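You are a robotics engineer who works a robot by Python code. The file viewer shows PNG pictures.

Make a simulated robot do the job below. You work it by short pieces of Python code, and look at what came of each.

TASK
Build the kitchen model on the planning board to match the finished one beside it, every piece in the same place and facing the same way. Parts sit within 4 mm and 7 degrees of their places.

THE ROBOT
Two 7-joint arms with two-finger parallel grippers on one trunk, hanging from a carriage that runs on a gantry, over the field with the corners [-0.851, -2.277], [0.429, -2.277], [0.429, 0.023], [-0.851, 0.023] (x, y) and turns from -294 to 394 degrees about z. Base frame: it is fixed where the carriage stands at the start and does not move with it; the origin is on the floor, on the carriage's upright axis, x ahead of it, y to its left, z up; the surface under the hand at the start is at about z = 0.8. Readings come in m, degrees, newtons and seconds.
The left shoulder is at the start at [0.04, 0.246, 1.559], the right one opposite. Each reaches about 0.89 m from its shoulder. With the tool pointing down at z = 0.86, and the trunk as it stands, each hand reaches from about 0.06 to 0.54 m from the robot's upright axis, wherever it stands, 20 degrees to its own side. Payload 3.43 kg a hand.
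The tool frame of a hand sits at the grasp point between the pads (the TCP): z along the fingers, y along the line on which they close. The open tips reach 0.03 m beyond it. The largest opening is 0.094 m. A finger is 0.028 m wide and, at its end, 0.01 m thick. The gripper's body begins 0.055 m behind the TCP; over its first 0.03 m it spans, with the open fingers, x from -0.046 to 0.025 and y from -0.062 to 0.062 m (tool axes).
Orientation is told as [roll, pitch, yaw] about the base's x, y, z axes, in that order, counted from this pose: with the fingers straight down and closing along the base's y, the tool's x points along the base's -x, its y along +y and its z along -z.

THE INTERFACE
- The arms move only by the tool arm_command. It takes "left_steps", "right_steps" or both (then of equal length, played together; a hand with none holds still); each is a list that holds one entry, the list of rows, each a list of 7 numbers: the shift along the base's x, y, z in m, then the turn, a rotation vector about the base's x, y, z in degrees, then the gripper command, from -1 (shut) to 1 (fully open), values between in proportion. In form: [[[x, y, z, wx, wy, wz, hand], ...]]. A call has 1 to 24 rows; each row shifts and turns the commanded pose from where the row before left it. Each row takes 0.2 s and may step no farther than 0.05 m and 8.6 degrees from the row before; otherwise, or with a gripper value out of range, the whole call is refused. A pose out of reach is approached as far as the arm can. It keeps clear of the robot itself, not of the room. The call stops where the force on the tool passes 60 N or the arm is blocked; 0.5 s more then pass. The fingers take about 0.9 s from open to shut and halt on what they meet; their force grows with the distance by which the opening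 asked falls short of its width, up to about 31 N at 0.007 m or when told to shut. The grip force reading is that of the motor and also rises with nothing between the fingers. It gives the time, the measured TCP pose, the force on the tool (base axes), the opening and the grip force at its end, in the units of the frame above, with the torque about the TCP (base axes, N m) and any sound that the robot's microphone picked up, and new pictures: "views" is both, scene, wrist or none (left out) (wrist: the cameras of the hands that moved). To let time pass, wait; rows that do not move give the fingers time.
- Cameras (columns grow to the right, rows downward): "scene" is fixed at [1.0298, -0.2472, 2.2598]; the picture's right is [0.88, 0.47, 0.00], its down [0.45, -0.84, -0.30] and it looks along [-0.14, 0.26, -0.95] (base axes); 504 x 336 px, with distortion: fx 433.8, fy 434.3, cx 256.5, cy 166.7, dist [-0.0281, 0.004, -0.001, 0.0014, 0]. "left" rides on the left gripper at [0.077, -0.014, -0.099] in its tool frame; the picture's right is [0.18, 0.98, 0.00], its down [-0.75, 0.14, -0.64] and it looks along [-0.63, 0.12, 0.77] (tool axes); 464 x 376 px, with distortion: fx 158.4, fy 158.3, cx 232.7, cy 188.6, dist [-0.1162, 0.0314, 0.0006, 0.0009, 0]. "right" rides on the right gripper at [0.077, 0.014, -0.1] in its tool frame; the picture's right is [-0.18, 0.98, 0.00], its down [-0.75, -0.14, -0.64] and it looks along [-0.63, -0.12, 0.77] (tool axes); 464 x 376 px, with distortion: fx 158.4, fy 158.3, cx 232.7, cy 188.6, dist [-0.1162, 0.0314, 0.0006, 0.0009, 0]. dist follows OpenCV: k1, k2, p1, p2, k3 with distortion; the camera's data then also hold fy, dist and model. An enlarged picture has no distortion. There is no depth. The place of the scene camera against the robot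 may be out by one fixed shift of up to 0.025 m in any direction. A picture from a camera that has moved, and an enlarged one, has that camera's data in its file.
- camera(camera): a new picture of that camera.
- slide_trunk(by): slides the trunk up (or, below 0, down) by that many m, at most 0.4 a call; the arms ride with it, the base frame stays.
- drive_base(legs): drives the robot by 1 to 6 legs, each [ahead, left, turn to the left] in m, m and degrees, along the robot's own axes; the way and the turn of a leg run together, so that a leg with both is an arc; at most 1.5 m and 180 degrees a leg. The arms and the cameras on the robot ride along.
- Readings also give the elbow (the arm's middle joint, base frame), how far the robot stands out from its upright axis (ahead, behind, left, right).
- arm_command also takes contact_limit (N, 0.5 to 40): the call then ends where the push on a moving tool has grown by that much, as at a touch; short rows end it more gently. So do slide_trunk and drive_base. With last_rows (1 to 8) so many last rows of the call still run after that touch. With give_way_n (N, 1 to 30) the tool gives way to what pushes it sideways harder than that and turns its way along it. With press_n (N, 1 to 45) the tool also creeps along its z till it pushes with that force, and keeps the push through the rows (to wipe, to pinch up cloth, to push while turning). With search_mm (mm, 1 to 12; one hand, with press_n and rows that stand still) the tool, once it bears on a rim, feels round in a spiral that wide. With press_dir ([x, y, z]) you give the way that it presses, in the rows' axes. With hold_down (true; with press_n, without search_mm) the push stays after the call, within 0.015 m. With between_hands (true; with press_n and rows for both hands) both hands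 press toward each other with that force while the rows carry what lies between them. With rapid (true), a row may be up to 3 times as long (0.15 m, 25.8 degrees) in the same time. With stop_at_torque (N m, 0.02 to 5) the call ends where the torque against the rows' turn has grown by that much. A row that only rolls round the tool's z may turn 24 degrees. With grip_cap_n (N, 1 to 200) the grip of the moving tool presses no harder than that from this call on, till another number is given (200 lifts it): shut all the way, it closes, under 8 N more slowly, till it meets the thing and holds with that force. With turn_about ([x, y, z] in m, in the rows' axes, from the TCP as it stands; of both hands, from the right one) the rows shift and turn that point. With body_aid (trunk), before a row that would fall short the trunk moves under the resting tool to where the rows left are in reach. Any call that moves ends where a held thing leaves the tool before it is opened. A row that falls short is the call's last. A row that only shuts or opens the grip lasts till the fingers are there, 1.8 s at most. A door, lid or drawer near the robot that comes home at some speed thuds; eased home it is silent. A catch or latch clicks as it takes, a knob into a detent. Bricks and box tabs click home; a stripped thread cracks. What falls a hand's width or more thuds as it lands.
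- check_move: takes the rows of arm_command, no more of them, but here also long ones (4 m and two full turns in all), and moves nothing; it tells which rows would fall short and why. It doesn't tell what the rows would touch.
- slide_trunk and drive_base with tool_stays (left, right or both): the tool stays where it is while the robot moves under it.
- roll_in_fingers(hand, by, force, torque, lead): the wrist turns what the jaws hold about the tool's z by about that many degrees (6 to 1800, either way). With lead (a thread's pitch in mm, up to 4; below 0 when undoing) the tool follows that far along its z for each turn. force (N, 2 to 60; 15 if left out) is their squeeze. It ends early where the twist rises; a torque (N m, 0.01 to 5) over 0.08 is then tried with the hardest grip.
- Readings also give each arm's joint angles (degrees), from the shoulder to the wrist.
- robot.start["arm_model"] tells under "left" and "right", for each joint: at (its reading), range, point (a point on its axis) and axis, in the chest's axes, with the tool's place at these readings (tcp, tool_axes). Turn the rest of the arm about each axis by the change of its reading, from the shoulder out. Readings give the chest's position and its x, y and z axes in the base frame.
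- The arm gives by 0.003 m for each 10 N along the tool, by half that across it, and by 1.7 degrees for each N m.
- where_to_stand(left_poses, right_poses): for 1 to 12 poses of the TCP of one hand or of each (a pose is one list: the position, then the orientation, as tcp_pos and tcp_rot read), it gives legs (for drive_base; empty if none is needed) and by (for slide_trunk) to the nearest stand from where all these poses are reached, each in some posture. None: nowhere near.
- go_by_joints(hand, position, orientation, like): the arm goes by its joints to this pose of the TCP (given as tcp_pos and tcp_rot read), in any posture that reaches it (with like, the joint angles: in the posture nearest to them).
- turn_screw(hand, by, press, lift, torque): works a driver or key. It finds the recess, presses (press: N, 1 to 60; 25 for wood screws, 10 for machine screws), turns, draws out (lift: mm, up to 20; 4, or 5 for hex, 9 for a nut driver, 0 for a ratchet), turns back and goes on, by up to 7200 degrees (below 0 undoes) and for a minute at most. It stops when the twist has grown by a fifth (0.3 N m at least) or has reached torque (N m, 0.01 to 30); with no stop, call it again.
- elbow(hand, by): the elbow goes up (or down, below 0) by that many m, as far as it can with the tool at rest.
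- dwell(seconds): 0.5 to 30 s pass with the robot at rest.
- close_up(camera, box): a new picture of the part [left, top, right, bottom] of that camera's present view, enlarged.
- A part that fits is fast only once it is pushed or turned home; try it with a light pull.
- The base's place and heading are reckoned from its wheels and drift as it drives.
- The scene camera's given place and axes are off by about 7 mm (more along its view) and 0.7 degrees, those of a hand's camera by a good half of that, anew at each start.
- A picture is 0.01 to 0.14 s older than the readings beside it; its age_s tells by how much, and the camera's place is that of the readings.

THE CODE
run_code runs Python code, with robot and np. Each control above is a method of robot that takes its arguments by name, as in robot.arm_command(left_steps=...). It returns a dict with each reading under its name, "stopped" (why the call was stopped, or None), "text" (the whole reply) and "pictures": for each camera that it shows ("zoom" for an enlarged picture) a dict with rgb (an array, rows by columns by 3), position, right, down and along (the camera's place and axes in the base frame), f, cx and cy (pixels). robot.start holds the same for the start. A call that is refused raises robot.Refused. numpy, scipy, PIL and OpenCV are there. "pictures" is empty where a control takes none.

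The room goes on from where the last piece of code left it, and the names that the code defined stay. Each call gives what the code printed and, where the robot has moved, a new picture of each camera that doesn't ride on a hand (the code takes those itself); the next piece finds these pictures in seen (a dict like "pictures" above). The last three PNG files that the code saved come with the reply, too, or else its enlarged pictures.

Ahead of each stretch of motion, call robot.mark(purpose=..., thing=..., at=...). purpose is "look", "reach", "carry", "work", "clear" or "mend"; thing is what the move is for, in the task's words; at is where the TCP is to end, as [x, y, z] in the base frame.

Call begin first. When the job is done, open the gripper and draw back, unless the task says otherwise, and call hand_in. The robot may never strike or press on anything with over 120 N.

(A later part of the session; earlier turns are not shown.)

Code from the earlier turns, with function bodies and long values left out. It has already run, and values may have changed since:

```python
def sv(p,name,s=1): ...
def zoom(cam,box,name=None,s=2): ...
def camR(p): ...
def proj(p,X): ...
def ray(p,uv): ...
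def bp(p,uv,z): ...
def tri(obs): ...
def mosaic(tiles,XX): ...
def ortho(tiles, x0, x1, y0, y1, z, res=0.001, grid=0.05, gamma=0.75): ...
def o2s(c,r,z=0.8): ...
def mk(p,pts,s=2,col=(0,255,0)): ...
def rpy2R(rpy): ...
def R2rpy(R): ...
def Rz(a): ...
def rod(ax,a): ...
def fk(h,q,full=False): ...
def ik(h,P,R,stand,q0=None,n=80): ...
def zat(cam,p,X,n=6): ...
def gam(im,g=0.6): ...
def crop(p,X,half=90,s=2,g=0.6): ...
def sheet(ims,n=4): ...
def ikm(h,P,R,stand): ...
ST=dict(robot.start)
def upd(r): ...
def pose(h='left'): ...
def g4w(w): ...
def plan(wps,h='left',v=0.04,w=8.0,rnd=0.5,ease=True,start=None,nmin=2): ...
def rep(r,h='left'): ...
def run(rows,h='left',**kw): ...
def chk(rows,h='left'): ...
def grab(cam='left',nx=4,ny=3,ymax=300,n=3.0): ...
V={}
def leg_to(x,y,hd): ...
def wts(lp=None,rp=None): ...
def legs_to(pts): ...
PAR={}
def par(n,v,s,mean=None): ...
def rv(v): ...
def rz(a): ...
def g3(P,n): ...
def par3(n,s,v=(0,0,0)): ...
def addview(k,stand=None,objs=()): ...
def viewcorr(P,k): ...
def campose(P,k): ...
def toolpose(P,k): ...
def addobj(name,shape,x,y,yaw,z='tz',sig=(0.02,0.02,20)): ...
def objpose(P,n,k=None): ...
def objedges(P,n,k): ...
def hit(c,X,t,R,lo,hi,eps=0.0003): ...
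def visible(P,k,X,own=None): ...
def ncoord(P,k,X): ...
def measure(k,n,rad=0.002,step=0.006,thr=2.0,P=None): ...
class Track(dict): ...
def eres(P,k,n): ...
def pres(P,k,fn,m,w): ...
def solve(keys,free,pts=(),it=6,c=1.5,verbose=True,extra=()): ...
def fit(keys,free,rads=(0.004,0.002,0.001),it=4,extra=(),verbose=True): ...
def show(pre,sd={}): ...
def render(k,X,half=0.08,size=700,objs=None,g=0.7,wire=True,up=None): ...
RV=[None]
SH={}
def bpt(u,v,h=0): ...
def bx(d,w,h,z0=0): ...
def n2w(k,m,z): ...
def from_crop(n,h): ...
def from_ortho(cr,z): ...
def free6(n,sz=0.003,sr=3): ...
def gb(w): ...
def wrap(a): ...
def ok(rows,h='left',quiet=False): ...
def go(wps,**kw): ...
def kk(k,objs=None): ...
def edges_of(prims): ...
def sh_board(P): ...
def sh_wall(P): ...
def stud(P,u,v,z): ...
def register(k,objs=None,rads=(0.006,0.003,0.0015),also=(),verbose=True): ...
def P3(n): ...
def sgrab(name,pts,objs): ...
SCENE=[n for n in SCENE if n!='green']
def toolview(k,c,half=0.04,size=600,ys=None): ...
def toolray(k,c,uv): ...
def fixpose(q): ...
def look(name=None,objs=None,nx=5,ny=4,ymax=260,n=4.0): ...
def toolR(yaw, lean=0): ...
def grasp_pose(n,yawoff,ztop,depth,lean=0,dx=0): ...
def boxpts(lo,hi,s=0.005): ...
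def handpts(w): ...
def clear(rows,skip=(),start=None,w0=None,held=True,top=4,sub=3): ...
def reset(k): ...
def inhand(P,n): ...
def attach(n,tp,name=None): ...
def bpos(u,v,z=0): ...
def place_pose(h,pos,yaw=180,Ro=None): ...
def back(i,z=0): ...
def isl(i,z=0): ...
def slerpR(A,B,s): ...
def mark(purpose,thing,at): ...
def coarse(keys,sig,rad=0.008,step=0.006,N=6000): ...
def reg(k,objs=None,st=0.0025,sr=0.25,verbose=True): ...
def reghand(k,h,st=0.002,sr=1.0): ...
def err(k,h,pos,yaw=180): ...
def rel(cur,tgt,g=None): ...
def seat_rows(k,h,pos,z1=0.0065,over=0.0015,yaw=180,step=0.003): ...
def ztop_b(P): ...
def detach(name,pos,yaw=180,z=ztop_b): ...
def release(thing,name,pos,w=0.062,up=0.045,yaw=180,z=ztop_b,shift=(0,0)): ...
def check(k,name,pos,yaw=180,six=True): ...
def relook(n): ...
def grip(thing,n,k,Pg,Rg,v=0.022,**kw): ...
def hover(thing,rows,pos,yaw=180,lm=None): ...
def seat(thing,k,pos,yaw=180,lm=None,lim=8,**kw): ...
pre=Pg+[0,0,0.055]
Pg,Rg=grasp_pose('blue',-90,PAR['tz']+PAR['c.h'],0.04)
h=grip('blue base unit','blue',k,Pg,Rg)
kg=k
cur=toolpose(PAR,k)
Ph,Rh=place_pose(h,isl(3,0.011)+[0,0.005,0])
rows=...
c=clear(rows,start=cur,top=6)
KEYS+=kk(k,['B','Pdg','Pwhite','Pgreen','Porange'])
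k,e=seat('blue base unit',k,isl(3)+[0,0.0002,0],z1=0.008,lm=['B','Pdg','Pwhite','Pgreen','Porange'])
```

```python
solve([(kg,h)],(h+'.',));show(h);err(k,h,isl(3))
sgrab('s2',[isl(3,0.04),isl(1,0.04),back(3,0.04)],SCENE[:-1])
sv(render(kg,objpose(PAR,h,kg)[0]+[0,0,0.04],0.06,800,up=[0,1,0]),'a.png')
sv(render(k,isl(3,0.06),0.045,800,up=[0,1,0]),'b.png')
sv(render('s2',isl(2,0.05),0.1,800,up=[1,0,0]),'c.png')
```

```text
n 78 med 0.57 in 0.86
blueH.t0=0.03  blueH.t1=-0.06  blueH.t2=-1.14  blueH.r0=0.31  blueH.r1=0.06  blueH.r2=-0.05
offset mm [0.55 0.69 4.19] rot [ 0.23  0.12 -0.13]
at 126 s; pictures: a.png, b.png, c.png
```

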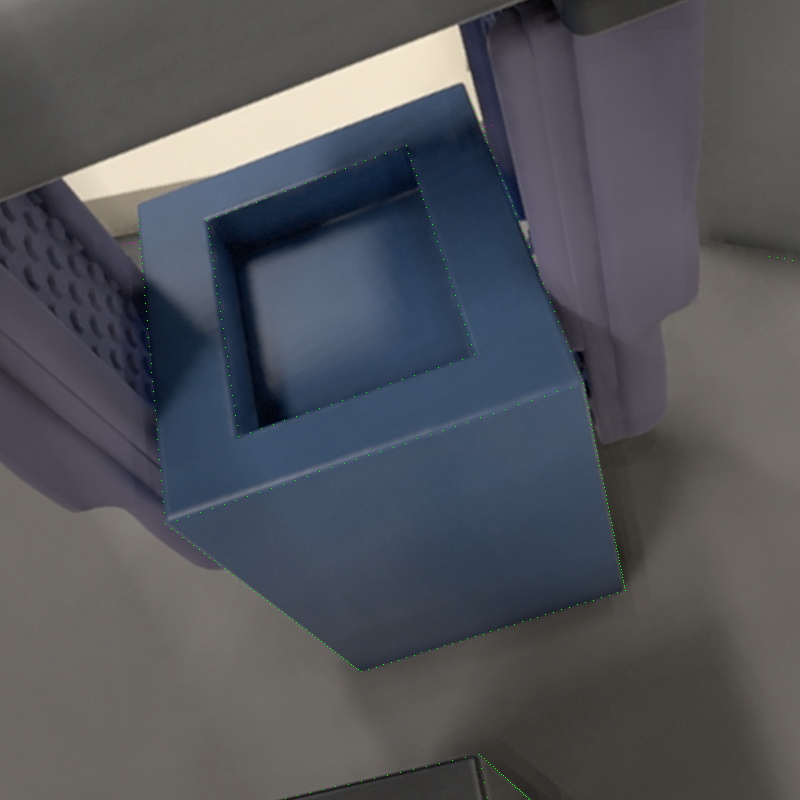

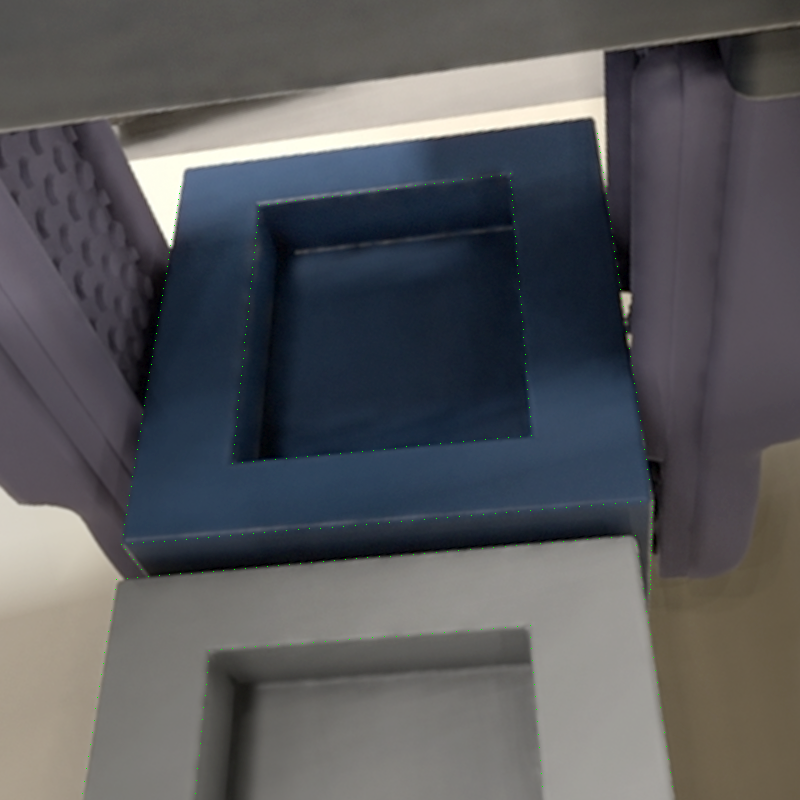

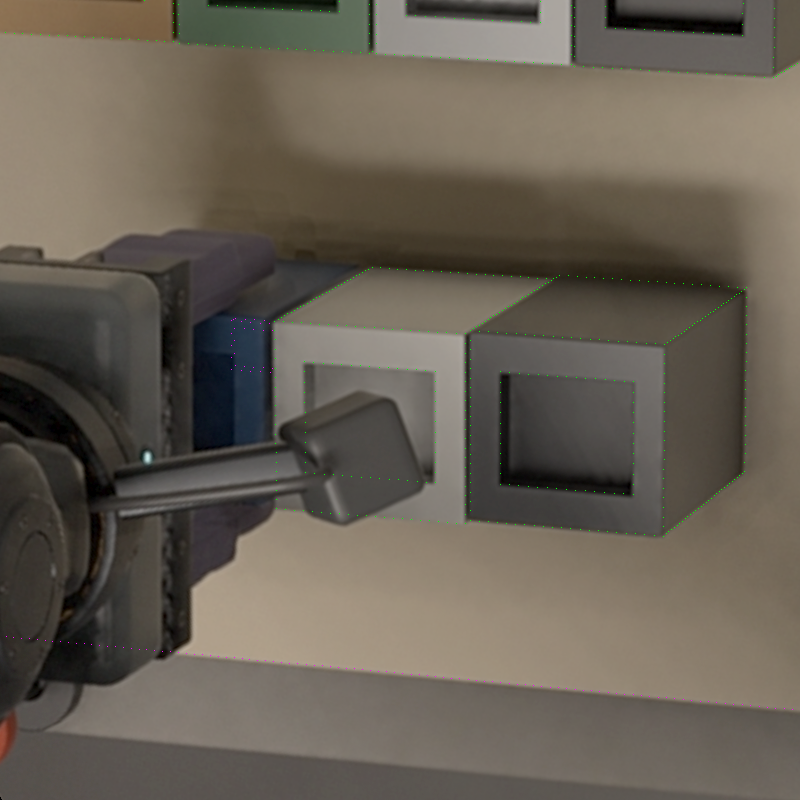

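```python
rows=[[-0.0007,-0.0008,0.0003,0,0,0,-1],[0,0,-0.002,0,0,0,-1],[0,0,-0.002,0,0,0,-1],[0,0,-0.0018,0,0,0,-1]]
r=run(rows,contact_limit=10)
k=look();reg(k,['B','Pdg','Pwhite','Pgreen','Porange']);reghand(k,h);err(k,h,isl(3))
sv(render(k,isl(3,0.06),0.06,500,up=[0,1,0]),'b.png')
```

```text
t 127.9 stopped stopped in row 4 (left hand): the force on the tool changed by as much as was asked; the commanded pose now lies on the row's line, as far along as the tool got | pos [0.7, 0.2726, 0.878] rot [0.1, -0.3, 89.7] F [-1.0, 0.2, 0.2] T [-0.02, -0.03, -0.01] w 0.0521 gf 31.1 q [-21.2, 0.6, 58.4, 78.1, -39.9, -61.2, 89.6] chest [0.4243, -0.1937, 1.5598]
   > left joints allow a turn about the tool's z of: [360.0, -250.0]
   > stops so far: 4
   > stopped in row 4 (left hand): the force on the tool changed by as much as was asked; the commanded pose now lies on the row's line, as far along as the tool got
n 224 med 0.53 in 0.91
v39.t0=1.05±0.02  v39.t1=0.54±0.02  v39.t2=-0.53±0.04  v39.r0=-0.10±0.03  v39.r1=0.09±0.02  v39.r2=0.10±0.01
n 39 med 0.57 in 0.85
blueH.t0=0.18±0.31  blueH.t1=0.00±0.46  blueH.t2=-1.02±0.14  blueH.r0=0.28±0.38  blueH.r1=0.15±0.19  blueH.r2=-0.05±0.12
offset mm [ 0.19 -0.82  0.32] rot [ 0.02  0.03 -0.17]
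at 128 s; pictures: scene, b.png
```

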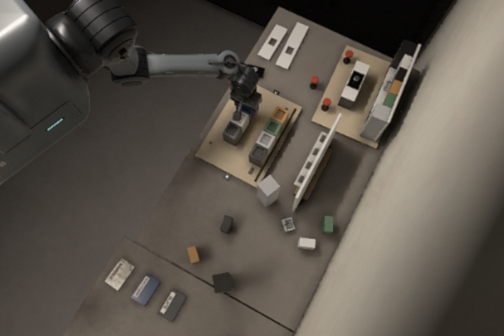

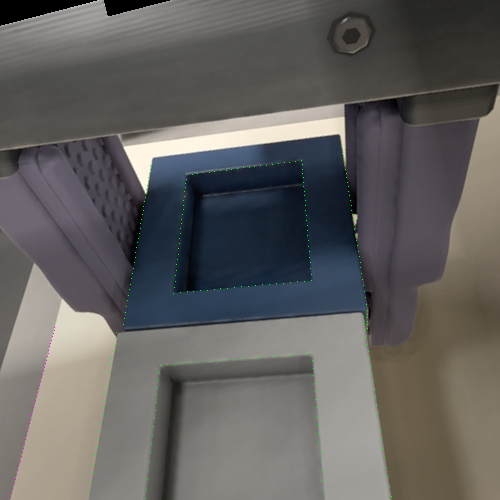

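```python
r=release('blue base unit','Pblue',isl(3),w=0.064,up=0.06)
k=look();reg(k,['B','Pgreen','Pdg','Porange','Pwhite']);check(k,'Pblue',isl(3),six=False);KEYS+=kk(k,['B','Pgreen','Porange','Pdg','Pwhite','Pblue'])
def from_o2(cr,z):
    X=np.array([[1.22-r*0.0006,0.95-c*0.0006,0.8] for c,r in cr]);q=(X-V['s0']['p0'])@V['s0']['R0'].T
    return n2w('s0',q[:,:2]/q[:,2:],PAR['tz']+z)
for nm,cr in {'long':[(310,819),(659,802),(662,885),(313,902)],'lh':[(501,829),(556,827),(557,871),(503,873)],'short':[(393,933),(654,936),(652,1020),(392,1015)],'sh':[(496,954),(550,955),(550,998),(496,997)]}.items():
    X=from_o2(cr,0.011);e=np.roll(X,-1,0)-X;print(nm,X.mean(0),np.linalg.norm(e,axis=1),np.degrees(np.arctan2(e[:,1],e[:,0])))
print(from_o2([(928,1044),(686,606)],0.006),from_o2([(891,1069),(643,616)],0.06))
print(from_crop('hob',0.01))
sv(sheet([render('l2',[0.68,0.6,0.81],0.13,700,wire=False,up=[0,0,1]),render('v7',[0.68,0.6,0.81],0.1,700,wire=False,up=[0,0,1]),render('l2',[0.62,0.41,0.82],0.08,700,wire=False,up=[0,0,1]),render('v3',[1.01,-0.01,0.815],0.04,700,wire=False,up=[0,0,1])],2),'a.png')
sv(V[k]['full'],'b.png',2)
```

```text
clear: Pblue/f+ 7.5@1, Pblue/f- 8.6@1, Pwhite/f+ 12.6@1, Pwhite/f- 13.9@1 of 4
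t 129.7 stopped None | pos [0.6996, 0.2744, 0.9389] rot [-0.1, -0.2, 89.8] F [-1.0, -0.2, 0.4] T [-0.01, 0.0, 0.03] w 0.0641 gf 0.0 q [-17.3, -4.6, 70.1, 90.2, -55.0, -72.3, 94.2] chest [0.4243, -0.1937, 1.5598]
   > left joints allow a turn about the tool's z of: [360.0, -90.0]
   > stops so far: 4
n 280 med 0.44 in 0.99
v40.t0=0.93±0.04  v40.t1=-0.46±0.04  v40.t2=-0.69±0.05  v40.r0=-0.06±0.03  v40.r1=0.08±0.03  v40.r2=-0.02±0.01
n 48 med 0.2 in 0.98
Pblue offset mm [ 0.12 -0.63  0.  ] rot [ 0.    0.   -0.18]
long [0.7121 0.6061 0.8131] [0.2038 0.0488 0.2038 0.0487] [ -86.6441 -177.1835   93.3357    2.8366]
lh [0.7135 0.5809 0.8131] [0.0321 0.0258 0.0315 0.0258] [ -87.3592 -177.9413   92.6689    3.355 ]
short [0.6396 0.5837 0.8131] [0.1523 0.0493 0.1518 0.0481] [-90.141  179.3998  89.3937   0.08  ]
sh [0.6396 0.5836 0.8131] [0.0315 0.0252 0.0315 0.0252] [ -90.5503 -179.2358   89.4394    0.7678]
[[0.6002 0.3485 0.8081]
 [0.8571 0.4939 0.8081]] [[0.602  0.3464 0.8621]
 [0.8577 0.4898 0.8621]]
(array([0.6405, 0.4438, 0.8121]), np.float64(104.45532192687536), array([0.0654, 0.0409, 0.066 , 0.0431]))
at 130 s; pictures: scene, a.png, b.png
```

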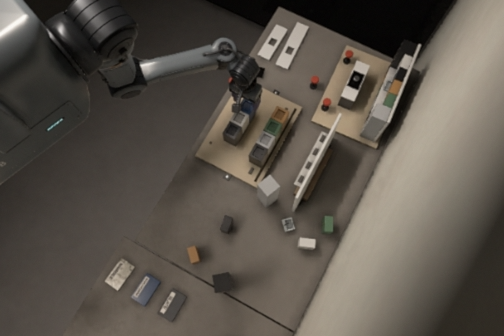

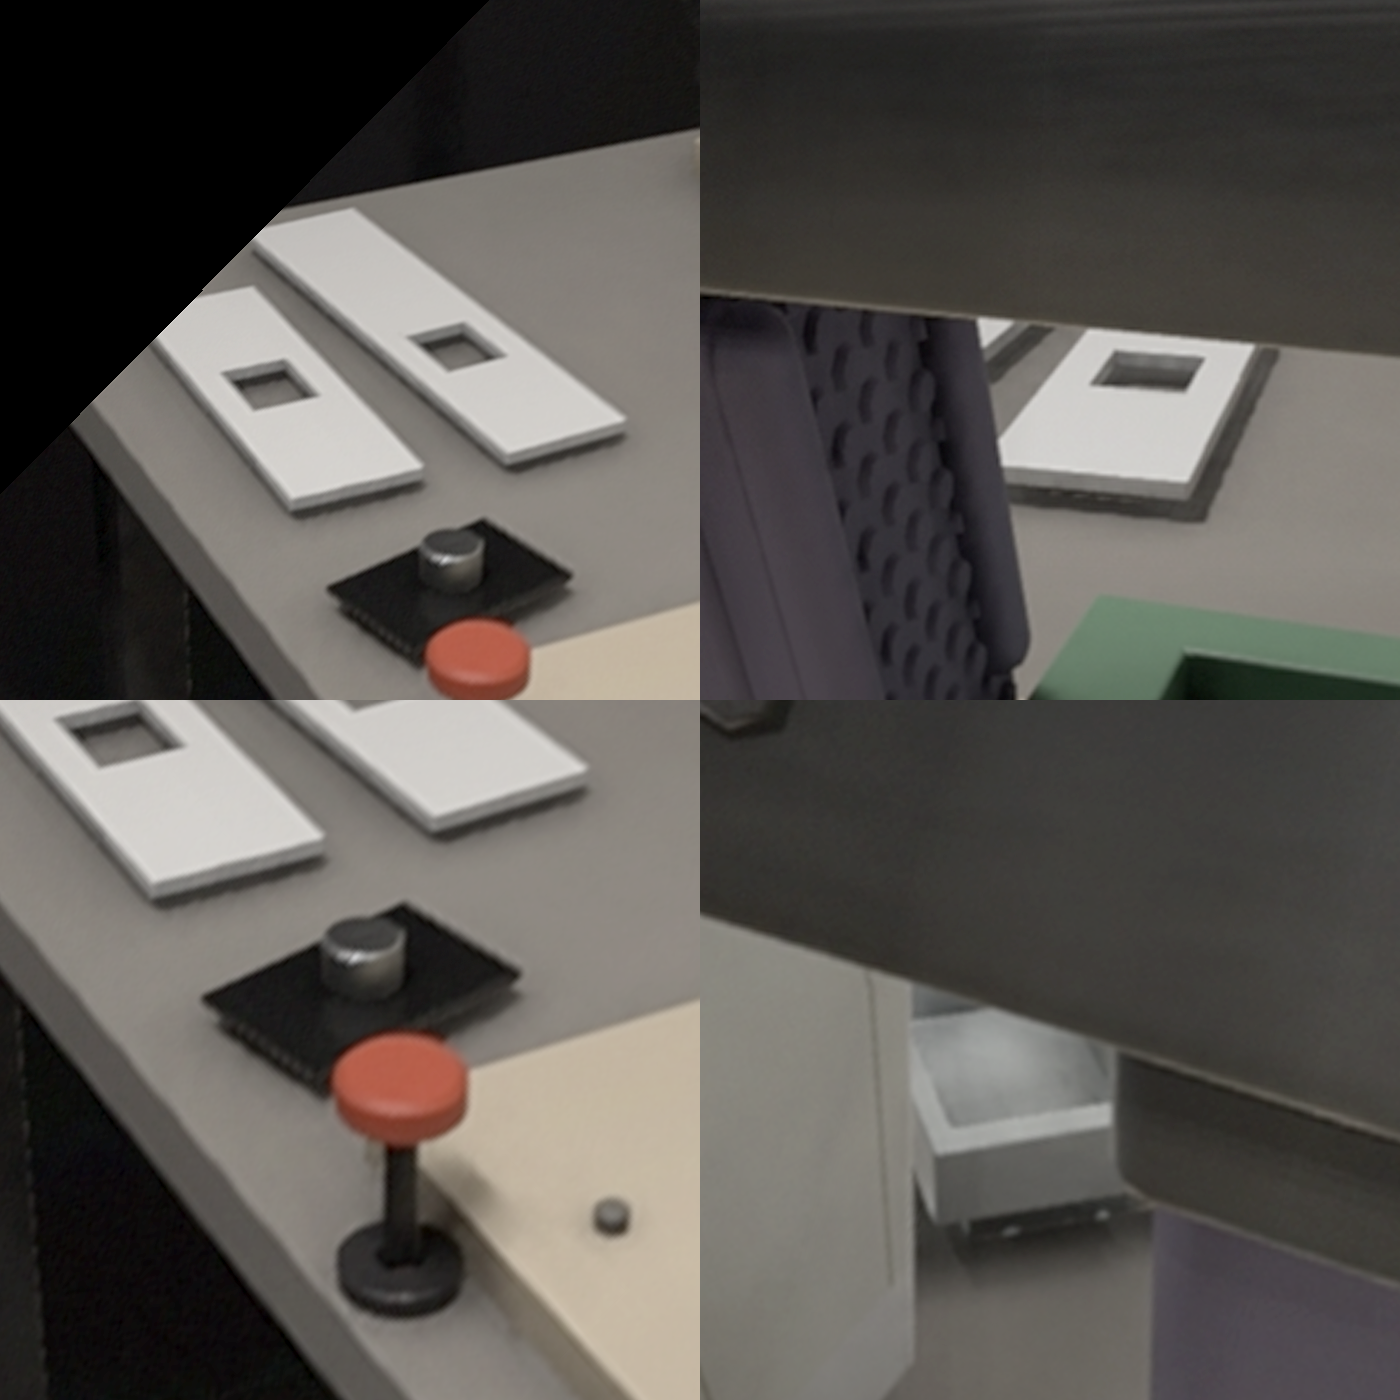

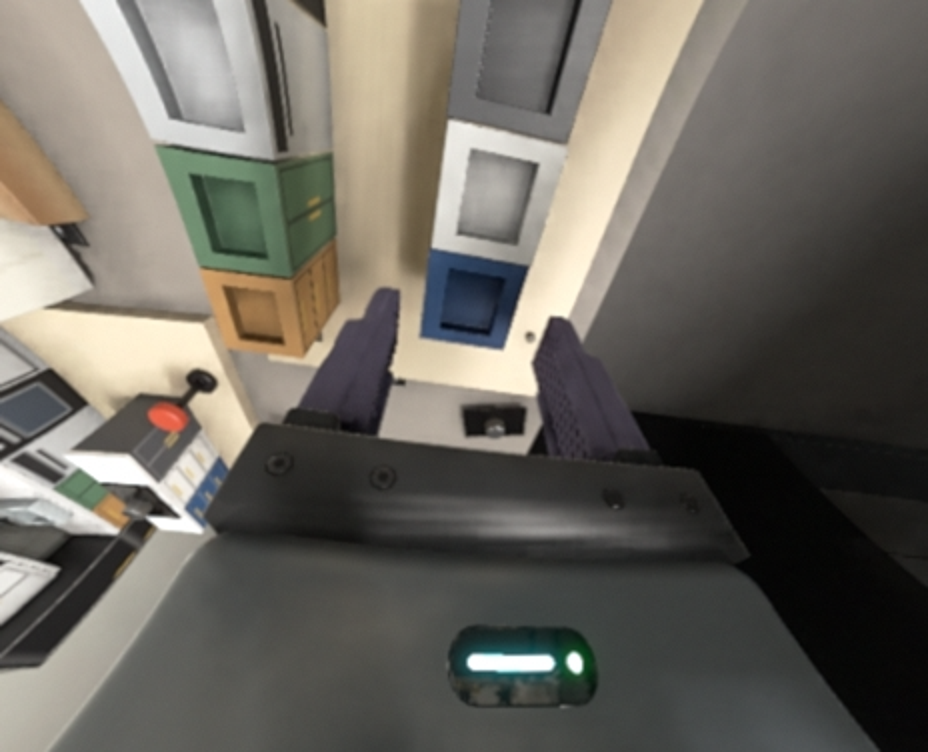

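```python
for n,v,s in [('k.d',0.049,0.001),('k.ll',0.2035,0.002),('k.ls',0.152,0.002),('k.z0',0.005,0.002),('k.h',0.0105,0.002),('k.hd',0.0255,0.001),('k.hw',0.0316,0.001),('k.hy',-0.0255,0.001),('k.hx',0,0.001),('k.hxs',0,0.001)]: par(n,v,s)
def hole(x,y,d,w,z): return ('hole',(x-d/2,y-w/2,0),(x+d/2,y+w/2,z))
SH['long']=lambda P:[bx(P['k.d'],P['k.ll'],P['k.h'],P['k.z0']),hole(P['k.hx'],P['k.hy'],P['k.hd'],P['k.hw'],P['k.h'])]
SH['short']=lambda P:[bx(P['k.d'],P['k.ls'],P['k.h'],P['k.z0']),hole(P['k.hxs'],0,P['k.hd'],P['k.hw'],P['k.h'])]
for n,v,s in [('h.d',0.042,0.002),('h.w',0.066,0.002),('h.z0',0.007,0.003),('h.h',0.01,0.003)]: par(n,v,s)
SH['hob']=lambda P:[bx(P['h.d'],P['h.w'],P['h.h'],P['h.z0']),('occ',(-0.0095,-0.0095,P['h.h']),(0.0095,0.0095,P['h.h']+0.015))]
SH['stool']=lambda P:[('occ',(-0.015,-0.015,0),(0.015,0.015,0.056))]
addobj('long','long',0.7121,0.6061,3.0);addobj('short','short',0.6396,0.5837,179.8);addobj('hob','hob',0.6405,0.4438,104.4)
addobj('stool1','stool',0.6002,0.3485,0);addobj('stool2','stool',0.8571,0.4939,0);SCENE+=['long','short','hob','stool1','stool2']
NEW=['long','short','hob','sink']
for q in ('s0','l1','l2'): V[q]['objs']+=NEW+['stool1','stool2']
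cur=toolpose(PAR,k);c,a=P3('long')
rows=plan([((0.71,0.42,1.05),None),((c[0],c[1],1.092),toolR(a+90),g4w(0.062))],start=cur)
assert clear(rows,start=cur)>0.005 and ok(rows)
mark('reach','long worktop',[c[0],c[1],0.834]);r=run(rows)
k=look(ymax=376,ny=5);reg(k,['B','Pblue','Porange','long','short']);sv(V[k]['full'],'a.png',2)
sv(render(k,[0.68,0.55,0.81],0.16,900,up=[0,1,0]),'b.png');sv(render(k,[1.03,0.57,0.88],0.2,1000,up=[0,0,1],wire=False),'c.png')
```

```text
clear:  of 11
11 rows: every row is in reach
t 132.4 stopped None | pos [0.7122, 0.6052, 1.092] rot [-0.2, 0.1, 92.5] F [0.3, 0.4, -0.3] T [0.03, 0.01, 0.03] w 0.0621 gf 0.0 q [-13.0, 46.0, 100.2, 36.9, -44.9, -81.7, 60.3] chest [0.4243, -0.1938, 1.5601]
   > left joints allow a turn about the tool's z of: [250.0, -220.0]
   > stops so far: 4
n 143 med 0.7 in 0.94
v41.t0=0.08±0.65  v41.t1=-1.24±0.62  v41.t2=0.77±0.29  v41.r0=0.19±0.12  v41.r1=-0.05±0.13  v41.r2=-0.13±0.05
at 132 s; pictures: scene, a.png, b.png, c.png
```

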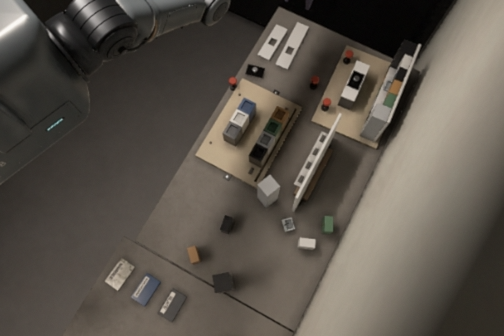

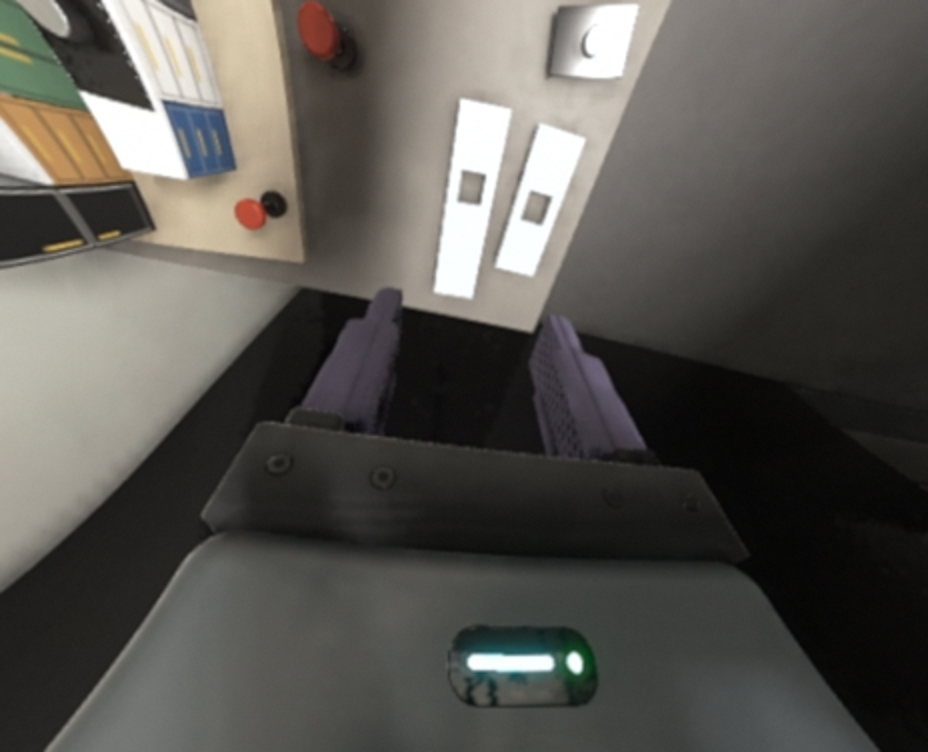

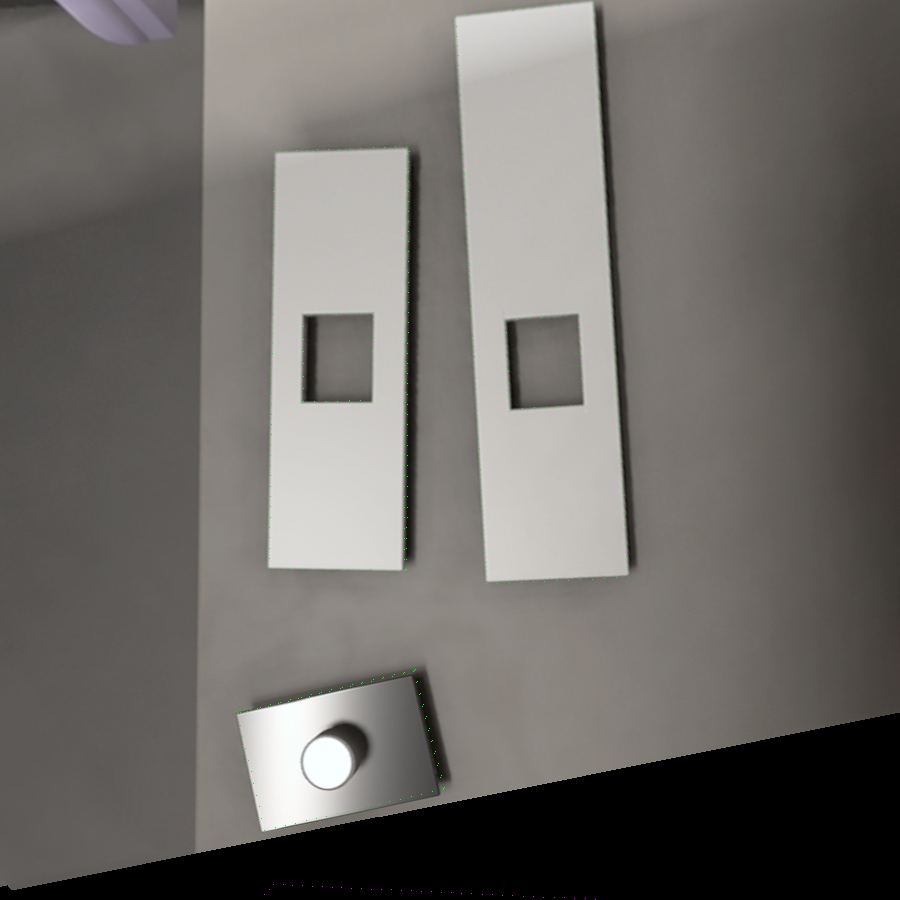

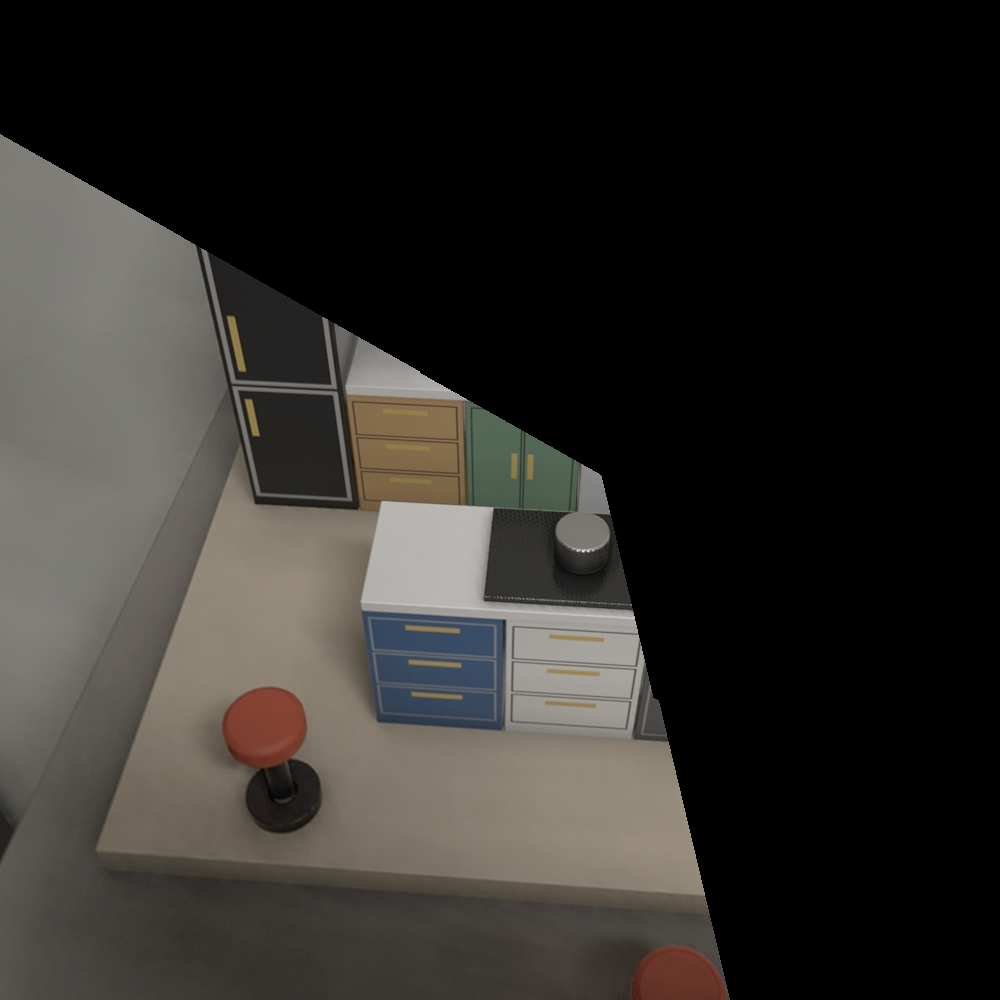

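```python
k41=k;print(ST['left_elbow'],ST['right_tcp_pos'])
mark('reach','long worktop',[c[0],c[1],0.834])
r=upd(robot.slide_trunk(by=-0.22));rep(r);print(r['left_elbow'],r['right_tcp_pos'])
k=look();reg(k,['long','short']);sv(V[k]['full'],'a.png',1)
sv(render(k,[0.69,0.59,0.81],0.09,900,up=[0,1,0]),'b.png')
```

```text
[0.5868, 0.2913, 1.3531] [0.4904, -0.7171, 1.1209]
t 135.6 stopped None | pos [0.711, 0.6047, 0.8733] rot [-0.3, 0.1, 92.5] F [-0.1, 0.3, -0.7] T [0.02, 0.03, 0.01] w 0.0621 gf 0.1 q [-13.5, 46.4, 99.9, 36.1, -45.8, -81.0, 61.5] chest [0.4246, -0.1934, 1.3416]
   > stops so far: 4
[0.5883, 0.292, 1.1375] [0.4913, -0.7155, 0.9016]
n 108 med 0.78 in 0.85
v42.t0=-0.30±0.10  v42.t1=-1.25±0.13  v42.t2=-0.40±0.13  v42.r0=0.13±0.10  v42.r1=0.01±0.08  v42.r2=-0.02±0.03
at 136 s; pictures: scene, a.png, b.png
```

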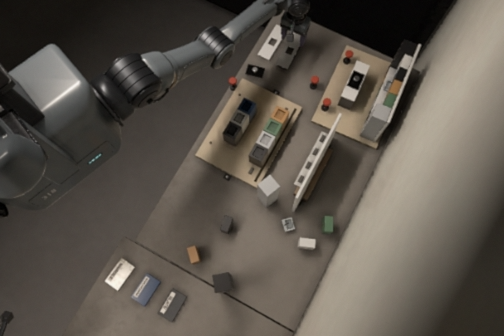

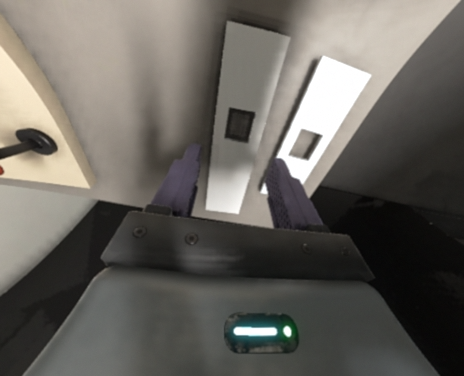

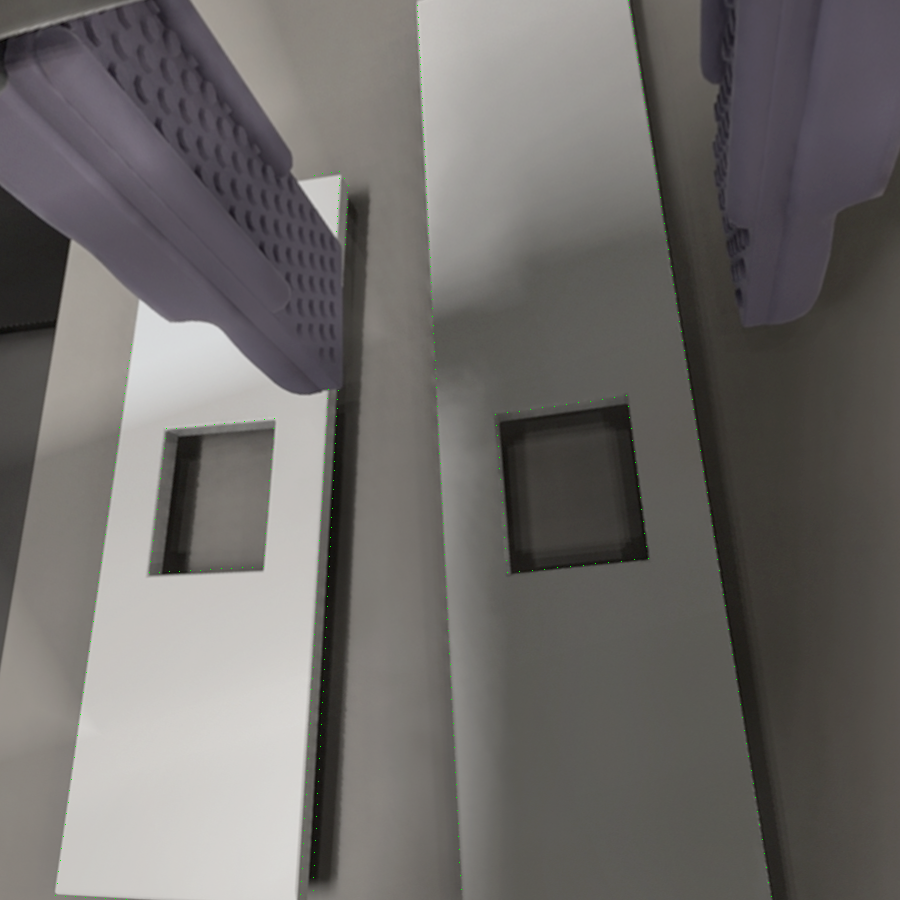

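```python
PAR['k.z0']=0.006
V['v7']['objs']+=['long','short']
K2=[(q,n) for q in('s0','l1','l2','v7',k41,k) for n in('long','short')]+[(q,'hob') for q in('s0','l2',k41)]
fr=('k.','long.','short.','hob.','h.',k41+'.',k+'.')
sd=fit(K2,fr,rads=(0.002,0.0012,0.0008));show(fr,sd)
sv(sheet([render('v7',[0.71,0.53,0.81],0.04,600,up=[0,0,1]),render('l2',[0.67,0.5,0.81],0.08,600,up=[0,0,1]),render(k,[0.665,0.58,0.81],0.035,600,up=[0,1,0]),render('s0',[0.67,0.5,0.81],0.08,600)],2),'b.png')
```

```text
n 875 med 0.47 in 0.94
k.d=49.16±0.05  k.ll=202.48±0.15  k.ls=151.35±0.13  k.z0=6.63±0.11  k.h=11.02±0.08  k.hd=25.55±0.08  k.hw=31.96±0.08  k.hy=-25.49±0.09  k.hx=0.16±0.06  k.hxs=0.04±0.07  h.d=41.86±0.12  h.w=65.69±0.14  h.z0=7.12±0.34  h.h=10.80±0.19  long.x=712.16±0.05  long.y=606.86±0.10  long.a=3.15±0.04  short.x=639.56±0.05  short.y=584.00±0.08  short.a=179.45±0.05  hob.x=640.10±0.09  hob.y=443.60±0.11  hob.a=103.53±0.15  v41.t0=0.26±0.39  v41.t1=0.15±0.38  v41.t2=0.60±0.28  v41.r0=0.05±0.07  v41.r1=0.00±0.08  v41.r2=-0.06±0.04  v42.t0=-0.12±0.10  v42.t1=-0.30±0.13  v42.t2=0.41±0.16  v42.r0=-0.04±0.08  v42.r1=0.08±0.08  v42.r2=0.07±0.04
at 136 s; pictures: b.png
```

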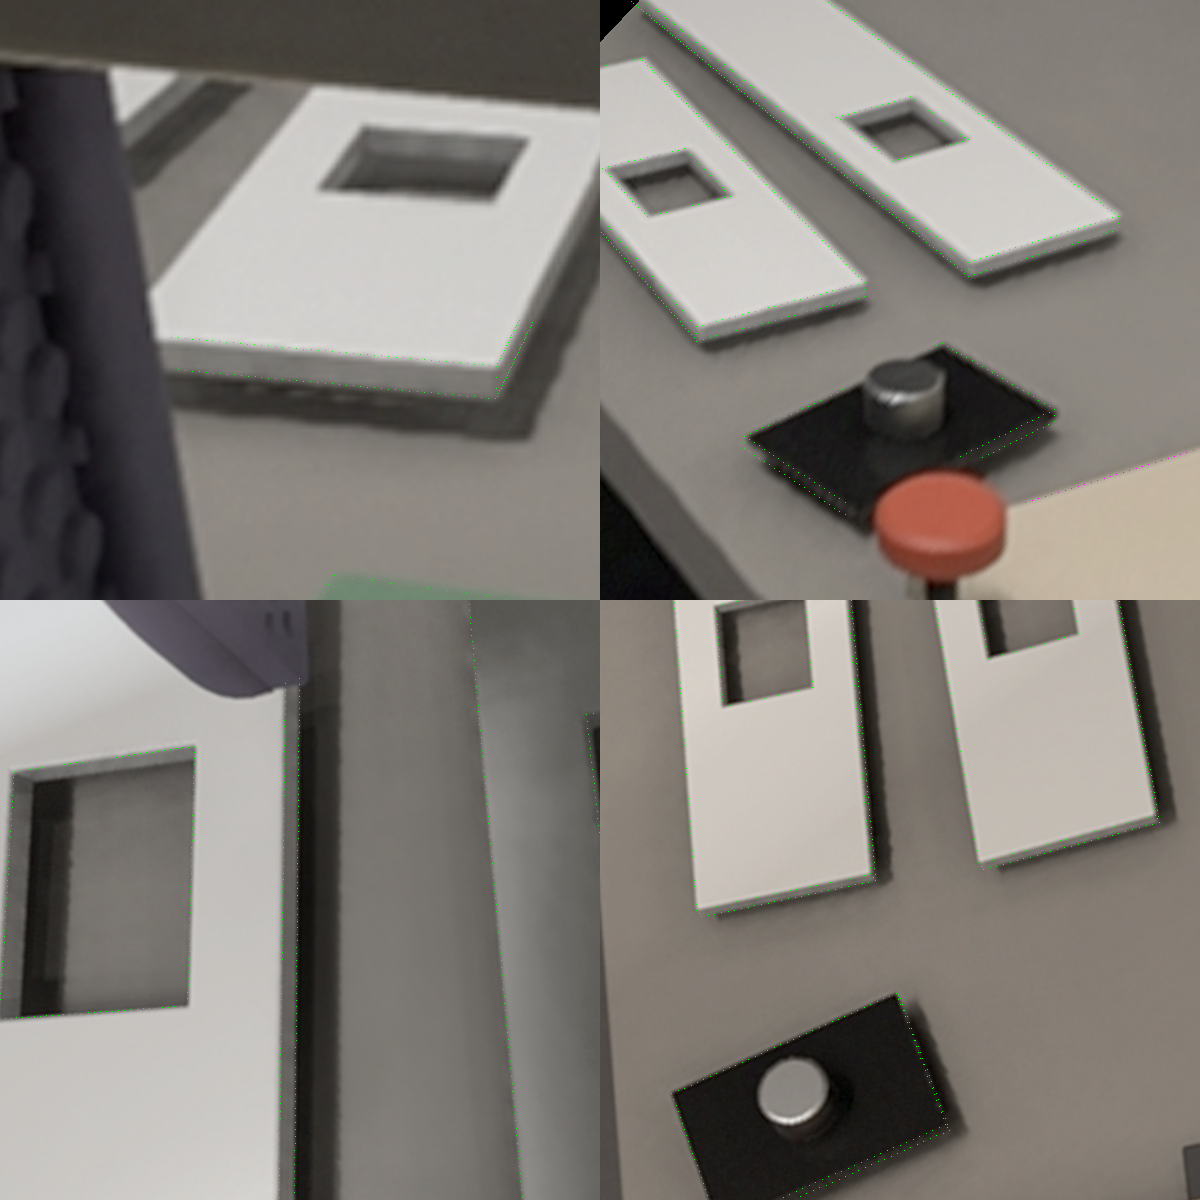

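```python
KEYS+=K2
for kx,s,uv,x in [(k,1,(338,388),0.014),(k,1,(343,250),-0.014),(k,-1,(746,326),0.014),(k,1,(282,312),0.014),(k,1,(289,170),-0.014)]:
    render(k,[0.69,0.59,0.81],0.09,900,up=[0,1,0],wire=False);t,R=toolpose(PAR,kx);o=(RV[0]['position']-t)@R;d=ray(RV[0],uv)[0]@R
    print(o,[np.round(1000*(o+d*(xx-o[0])/d[0]),1) for xx in (x,x*0.85)])
sv(sheet([toolview(k,[0,0.031,0.01]),toolview(k,[0,-0.031,0.01])],2),'b.png')
```

```text
[ 0.0732 -0.0158 -0.0961] [array([14. , 32.7, 28.3]), array([11.9, 34.4, 32.7])]
[ 0.0732 -0.0158 -0.0961] [array([-14. ,  32.7,  31. ]), array([-11.9,  31.6,  27.9])]
[ 0.0732 -0.0158 -0.0961] [array([ 14. , -31.9,  28.2]), array([ 11.9, -32.5,  32.6])]
[ 0.0732 -0.0158 -0.0961] [array([14. , 30.5,  1.8]), array([11.9, 32.1,  5.3])]
[ 0.0732 -0.0158 -0.0961] [array([-14. ,  32.6,   7.5]), array([-11.9,  31.4,   5. ])]
at 136 s; pictures: b.png
```

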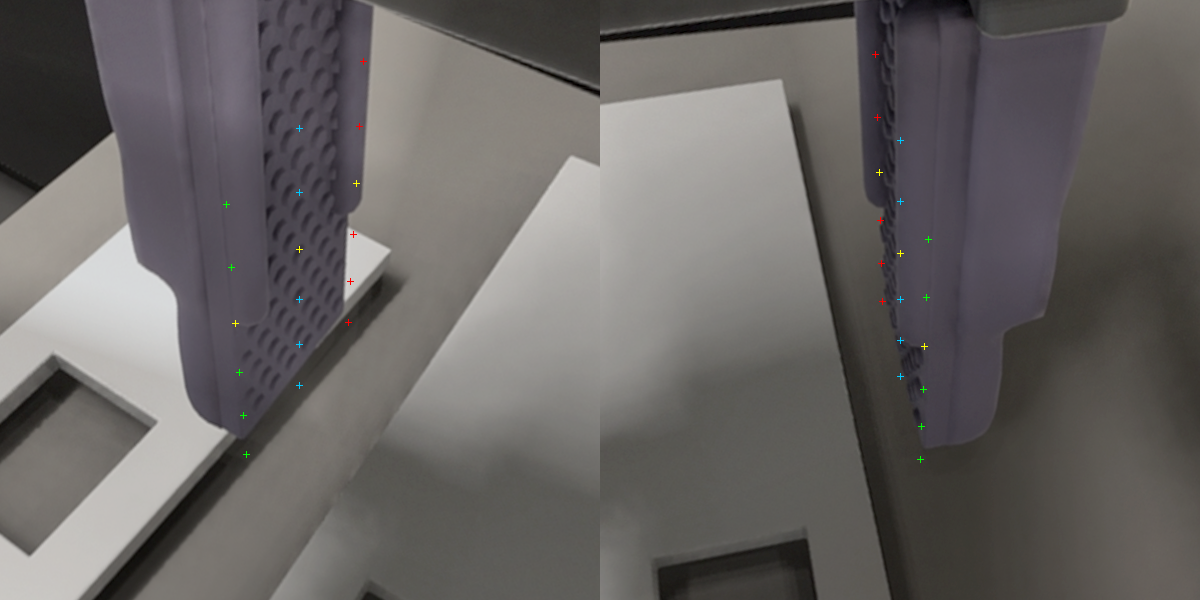

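```python
c,a=P3('long');Pg=np.array([c[0],c[1],PAR['tz']+0.031]);Rg=toolR(a+90)
cur=toolpose(PAR,k);rows=plan([(Pg+[0,0,0.02],Rg),(Pg,Rg)],start=cur,v=0.008,ease=False);clear(rows,start=cur);assert ok(rows)
mark('reach','long worktop',Pg);r=run(rows,contact_limit=5)
k=look();reg(k,['long','short']);tp=toolpose(PAR,k);print((tp[0]-Pg)*1000,R2rpy(tp[1]))
sv(render(k,Pg+[0,0,-0.02],0.05,800,up=[0,0,1]),'b.png')
```

```text
clear: table/f+ 1.0@6, table/f- 1.0@6, short/f+ 6.0@5, long/f- 6.4@5 of 6
6 rows: every row is in reach
t 137.6 stopped None | pos [0.7116, 0.6076, 0.8312] rot [0.0, -0.3, 93.2] F [-0.1, 0.3, -0.8] T [-0.04, -0.03, -0.03] w 0.0621 gf 0.0 q [-14.2, 49.1, 94.3, 25.0, -35.5, -71.1, 54.5] chest [0.4246, -0.1935, 1.3415]
   > left joints allow a turn about the tool's z of: [230.0, -190.0]
   > stops so far: 4
n 100 med 0.28 in 0.97
v43.t0=-0.08±0.04  v43.t1=0.93±0.05  v43.t2=1.56±0.09  v43.r0=-0.07±0.06  v43.r1=0.05±0.06  v43.r2=0.02±0.03
[-0.4166  0.2926 -0.1392] [ 0.0343 -0.13   93.1989]
at 138 s; pictures: scene, b.png
```

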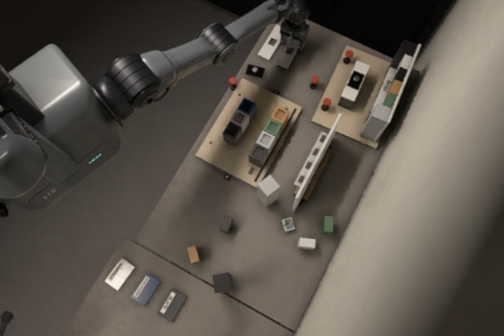

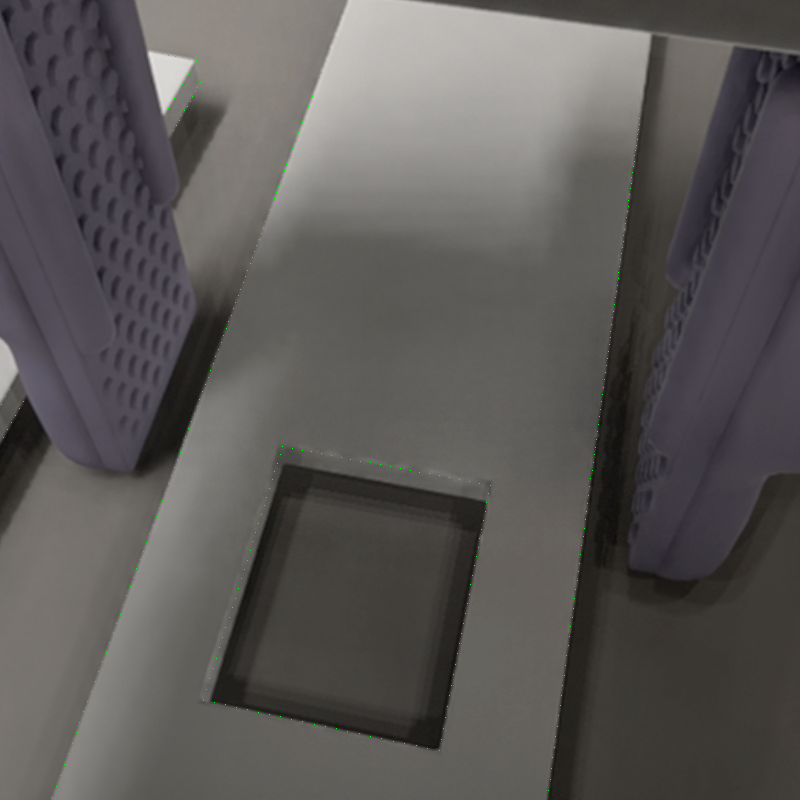

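```python
r=run([[0,0,0,0,0,0,-1]],grip_cap_n=18)
h=attach('long',tp);k=look();reg(k,['short']);reghand(k,h);kg=k
t,R=inhand(PAR,h);print(t,R)
sv(render(k,Pg+[0,0,-0.02],0.06,700,up=[0,0,1]),'b.png')
def ctop(P): return P['tz']+P['b.th']+P['c.h']
def mid(ns): return np.mean([P3(n)[0] for n in ns],0)
cl=np.r_[mid(['Poven','Pdw','Pgreen','Porange']),ctop(PAR)-PAR['k.z0']];print(cl,bpos(0,0))
cur=toolpose(PAR,k);Ph,Rh=place_pose(h,cl+[0,0,0.012]);print(Ph,R2rpy(Rh))
rows=plan([(cur[0]+[0,-0.005,0.05],cur[1]),((0.725,0.52,0.935),toolR(45)),((0.77,0.37,0.945),toolR(-35)),(Ph+[0,0,0.014],Rh),(Ph,Rh)],start=cur,v=0.04,w=8.4,rnd=0.4)
c=clear(rows,start=cur,top=6);ok(rows)
```

```text
t 138.9 stopped None | pos [0.7114, 0.6075, 0.8315] rot [-0.1, -0.3, 93.2] F [0.3, -0.7, 1.0] T [-0.1, -0.02, -0.02] w 0.0482 gf 18.7 q [-14.2, 48.9, 94.4, 25.2, -35.7, -71.2, 54.6] chest [0.4245, -0.1935, 1.3415]
   > left joints allow a turn about the tool's z of: [230.0, -190.0]
   > stops so far: 4
n 54 med 0.41 in 1.0
v44.t0=-0.04±0.10  v44.t1=1.13±0.15  v44.t2=0.65±0.21  v44.r0=-0.05±0.10  v44.r1=0.10±0.10  v44.r2=0.06±0.08
n 35 med 0.13 in 0.94
longH.t0=0.13±0.04  longH.t1=0.76±0.09  longH.t2=-0.50±0.22  longH.r0=-0.16±0.48  longH.r1=0.04±0.18  longH.r2=-0.10±0.05
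[0.0005 0.0003 0.0304] [[-0.0008 -1.     -0.003 ]
 [-1.      0.0008 -0.0022]
 [ 0.0022  0.003  -1.    ]]
[0.8144 0.2228 0.8824] [0.8144 0.2231 0.8177]
[0.8141 0.2224 0.9248] [ -0.1268  -0.174  -90.0282]
clear: table/f- 5.3@1, table/f+ 5.3@1, Pgreen/f+ 5.6@25, Pdw/f+ 5.7@25, Pgreen/f- 5.7@25, Pdw/f- 5.8@25 of 25
25 rows: every row is in reach
at 139 s; pictures: scene, b.png
```

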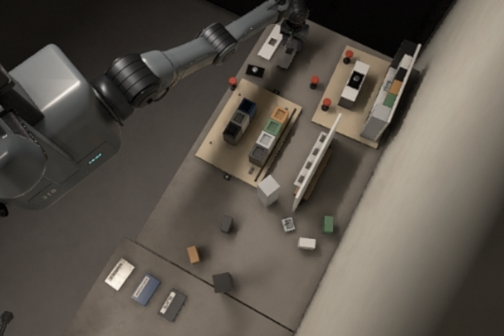

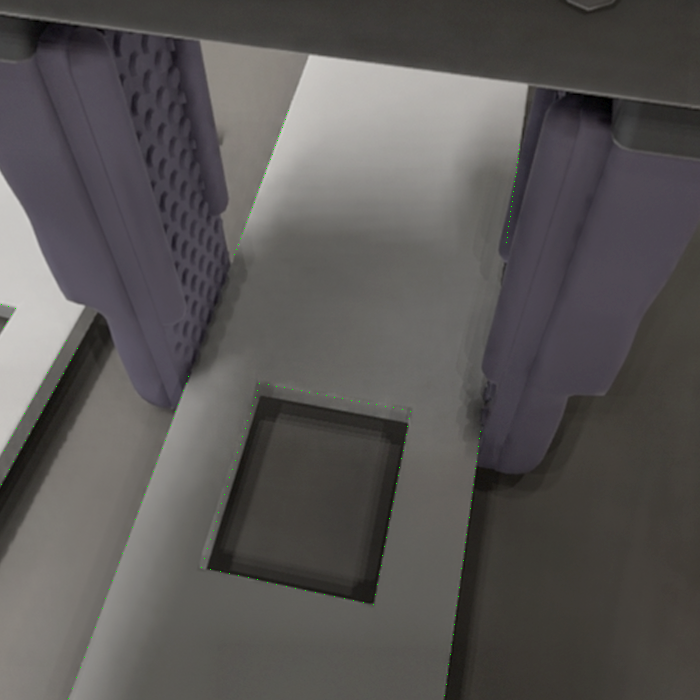

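```python
SH['long']=lambda P:[bx(P['k.d'],P['k.ll'],P['k.h'],P['k.z0']),hole(P['k.hx'],P['k.hy'],P['k.hd'],P['k.hw'],P['k.h'])]+[('occ',(-0.013,s*0.0765-0.016,0),(0.013,s*0.0765+0.016,P['k.z0'])) for s in(-1,1)]
SH['short']=lambda P:[bx(P['k.d'],P['k.ls'],P['k.h'],P['k.z0']),hole(P['k.hxs'],0,P['k.hd'],P['k.hw'],P['k.h'])]+[('occ',(-0.013,s*0.051-0.016,0),(0.013,s*0.051+0.016,P['k.z0'])) for s in(-1,1)]
Ph,Rh=place_pose(h,cl+[0,0,0.015])
rows=plan([(cur[0]+[0,-0.002,0.03],cur[1]),((0.72,0.54,0.925),toolR(55)),((0.765,0.38,0.95),toolR(-25)),(Ph+[-0.005,0.02,0.012],toolR(-82)),(Ph,Rh)],start=cur,v=0.045,w=8.55,rnd=0.4)
c=clear(rows,start=cur,top=8);print(np.abs(np.array(rows)[:,5]).max());ok(rows)
```

```text
clear: table/held 5.2@1, table/f- 5.5@1, table/f+ 5.6@1, Poven/held 7.9@24, Porange/held 8.4@24, Pgreen/f+ 8.6@24, Pdw/f+ 8.7@24, Pgreen/f- 8.7@24 of 24
8.399133242556852
24 rows: every row is in reach
at 139 s; pictures: scene
```

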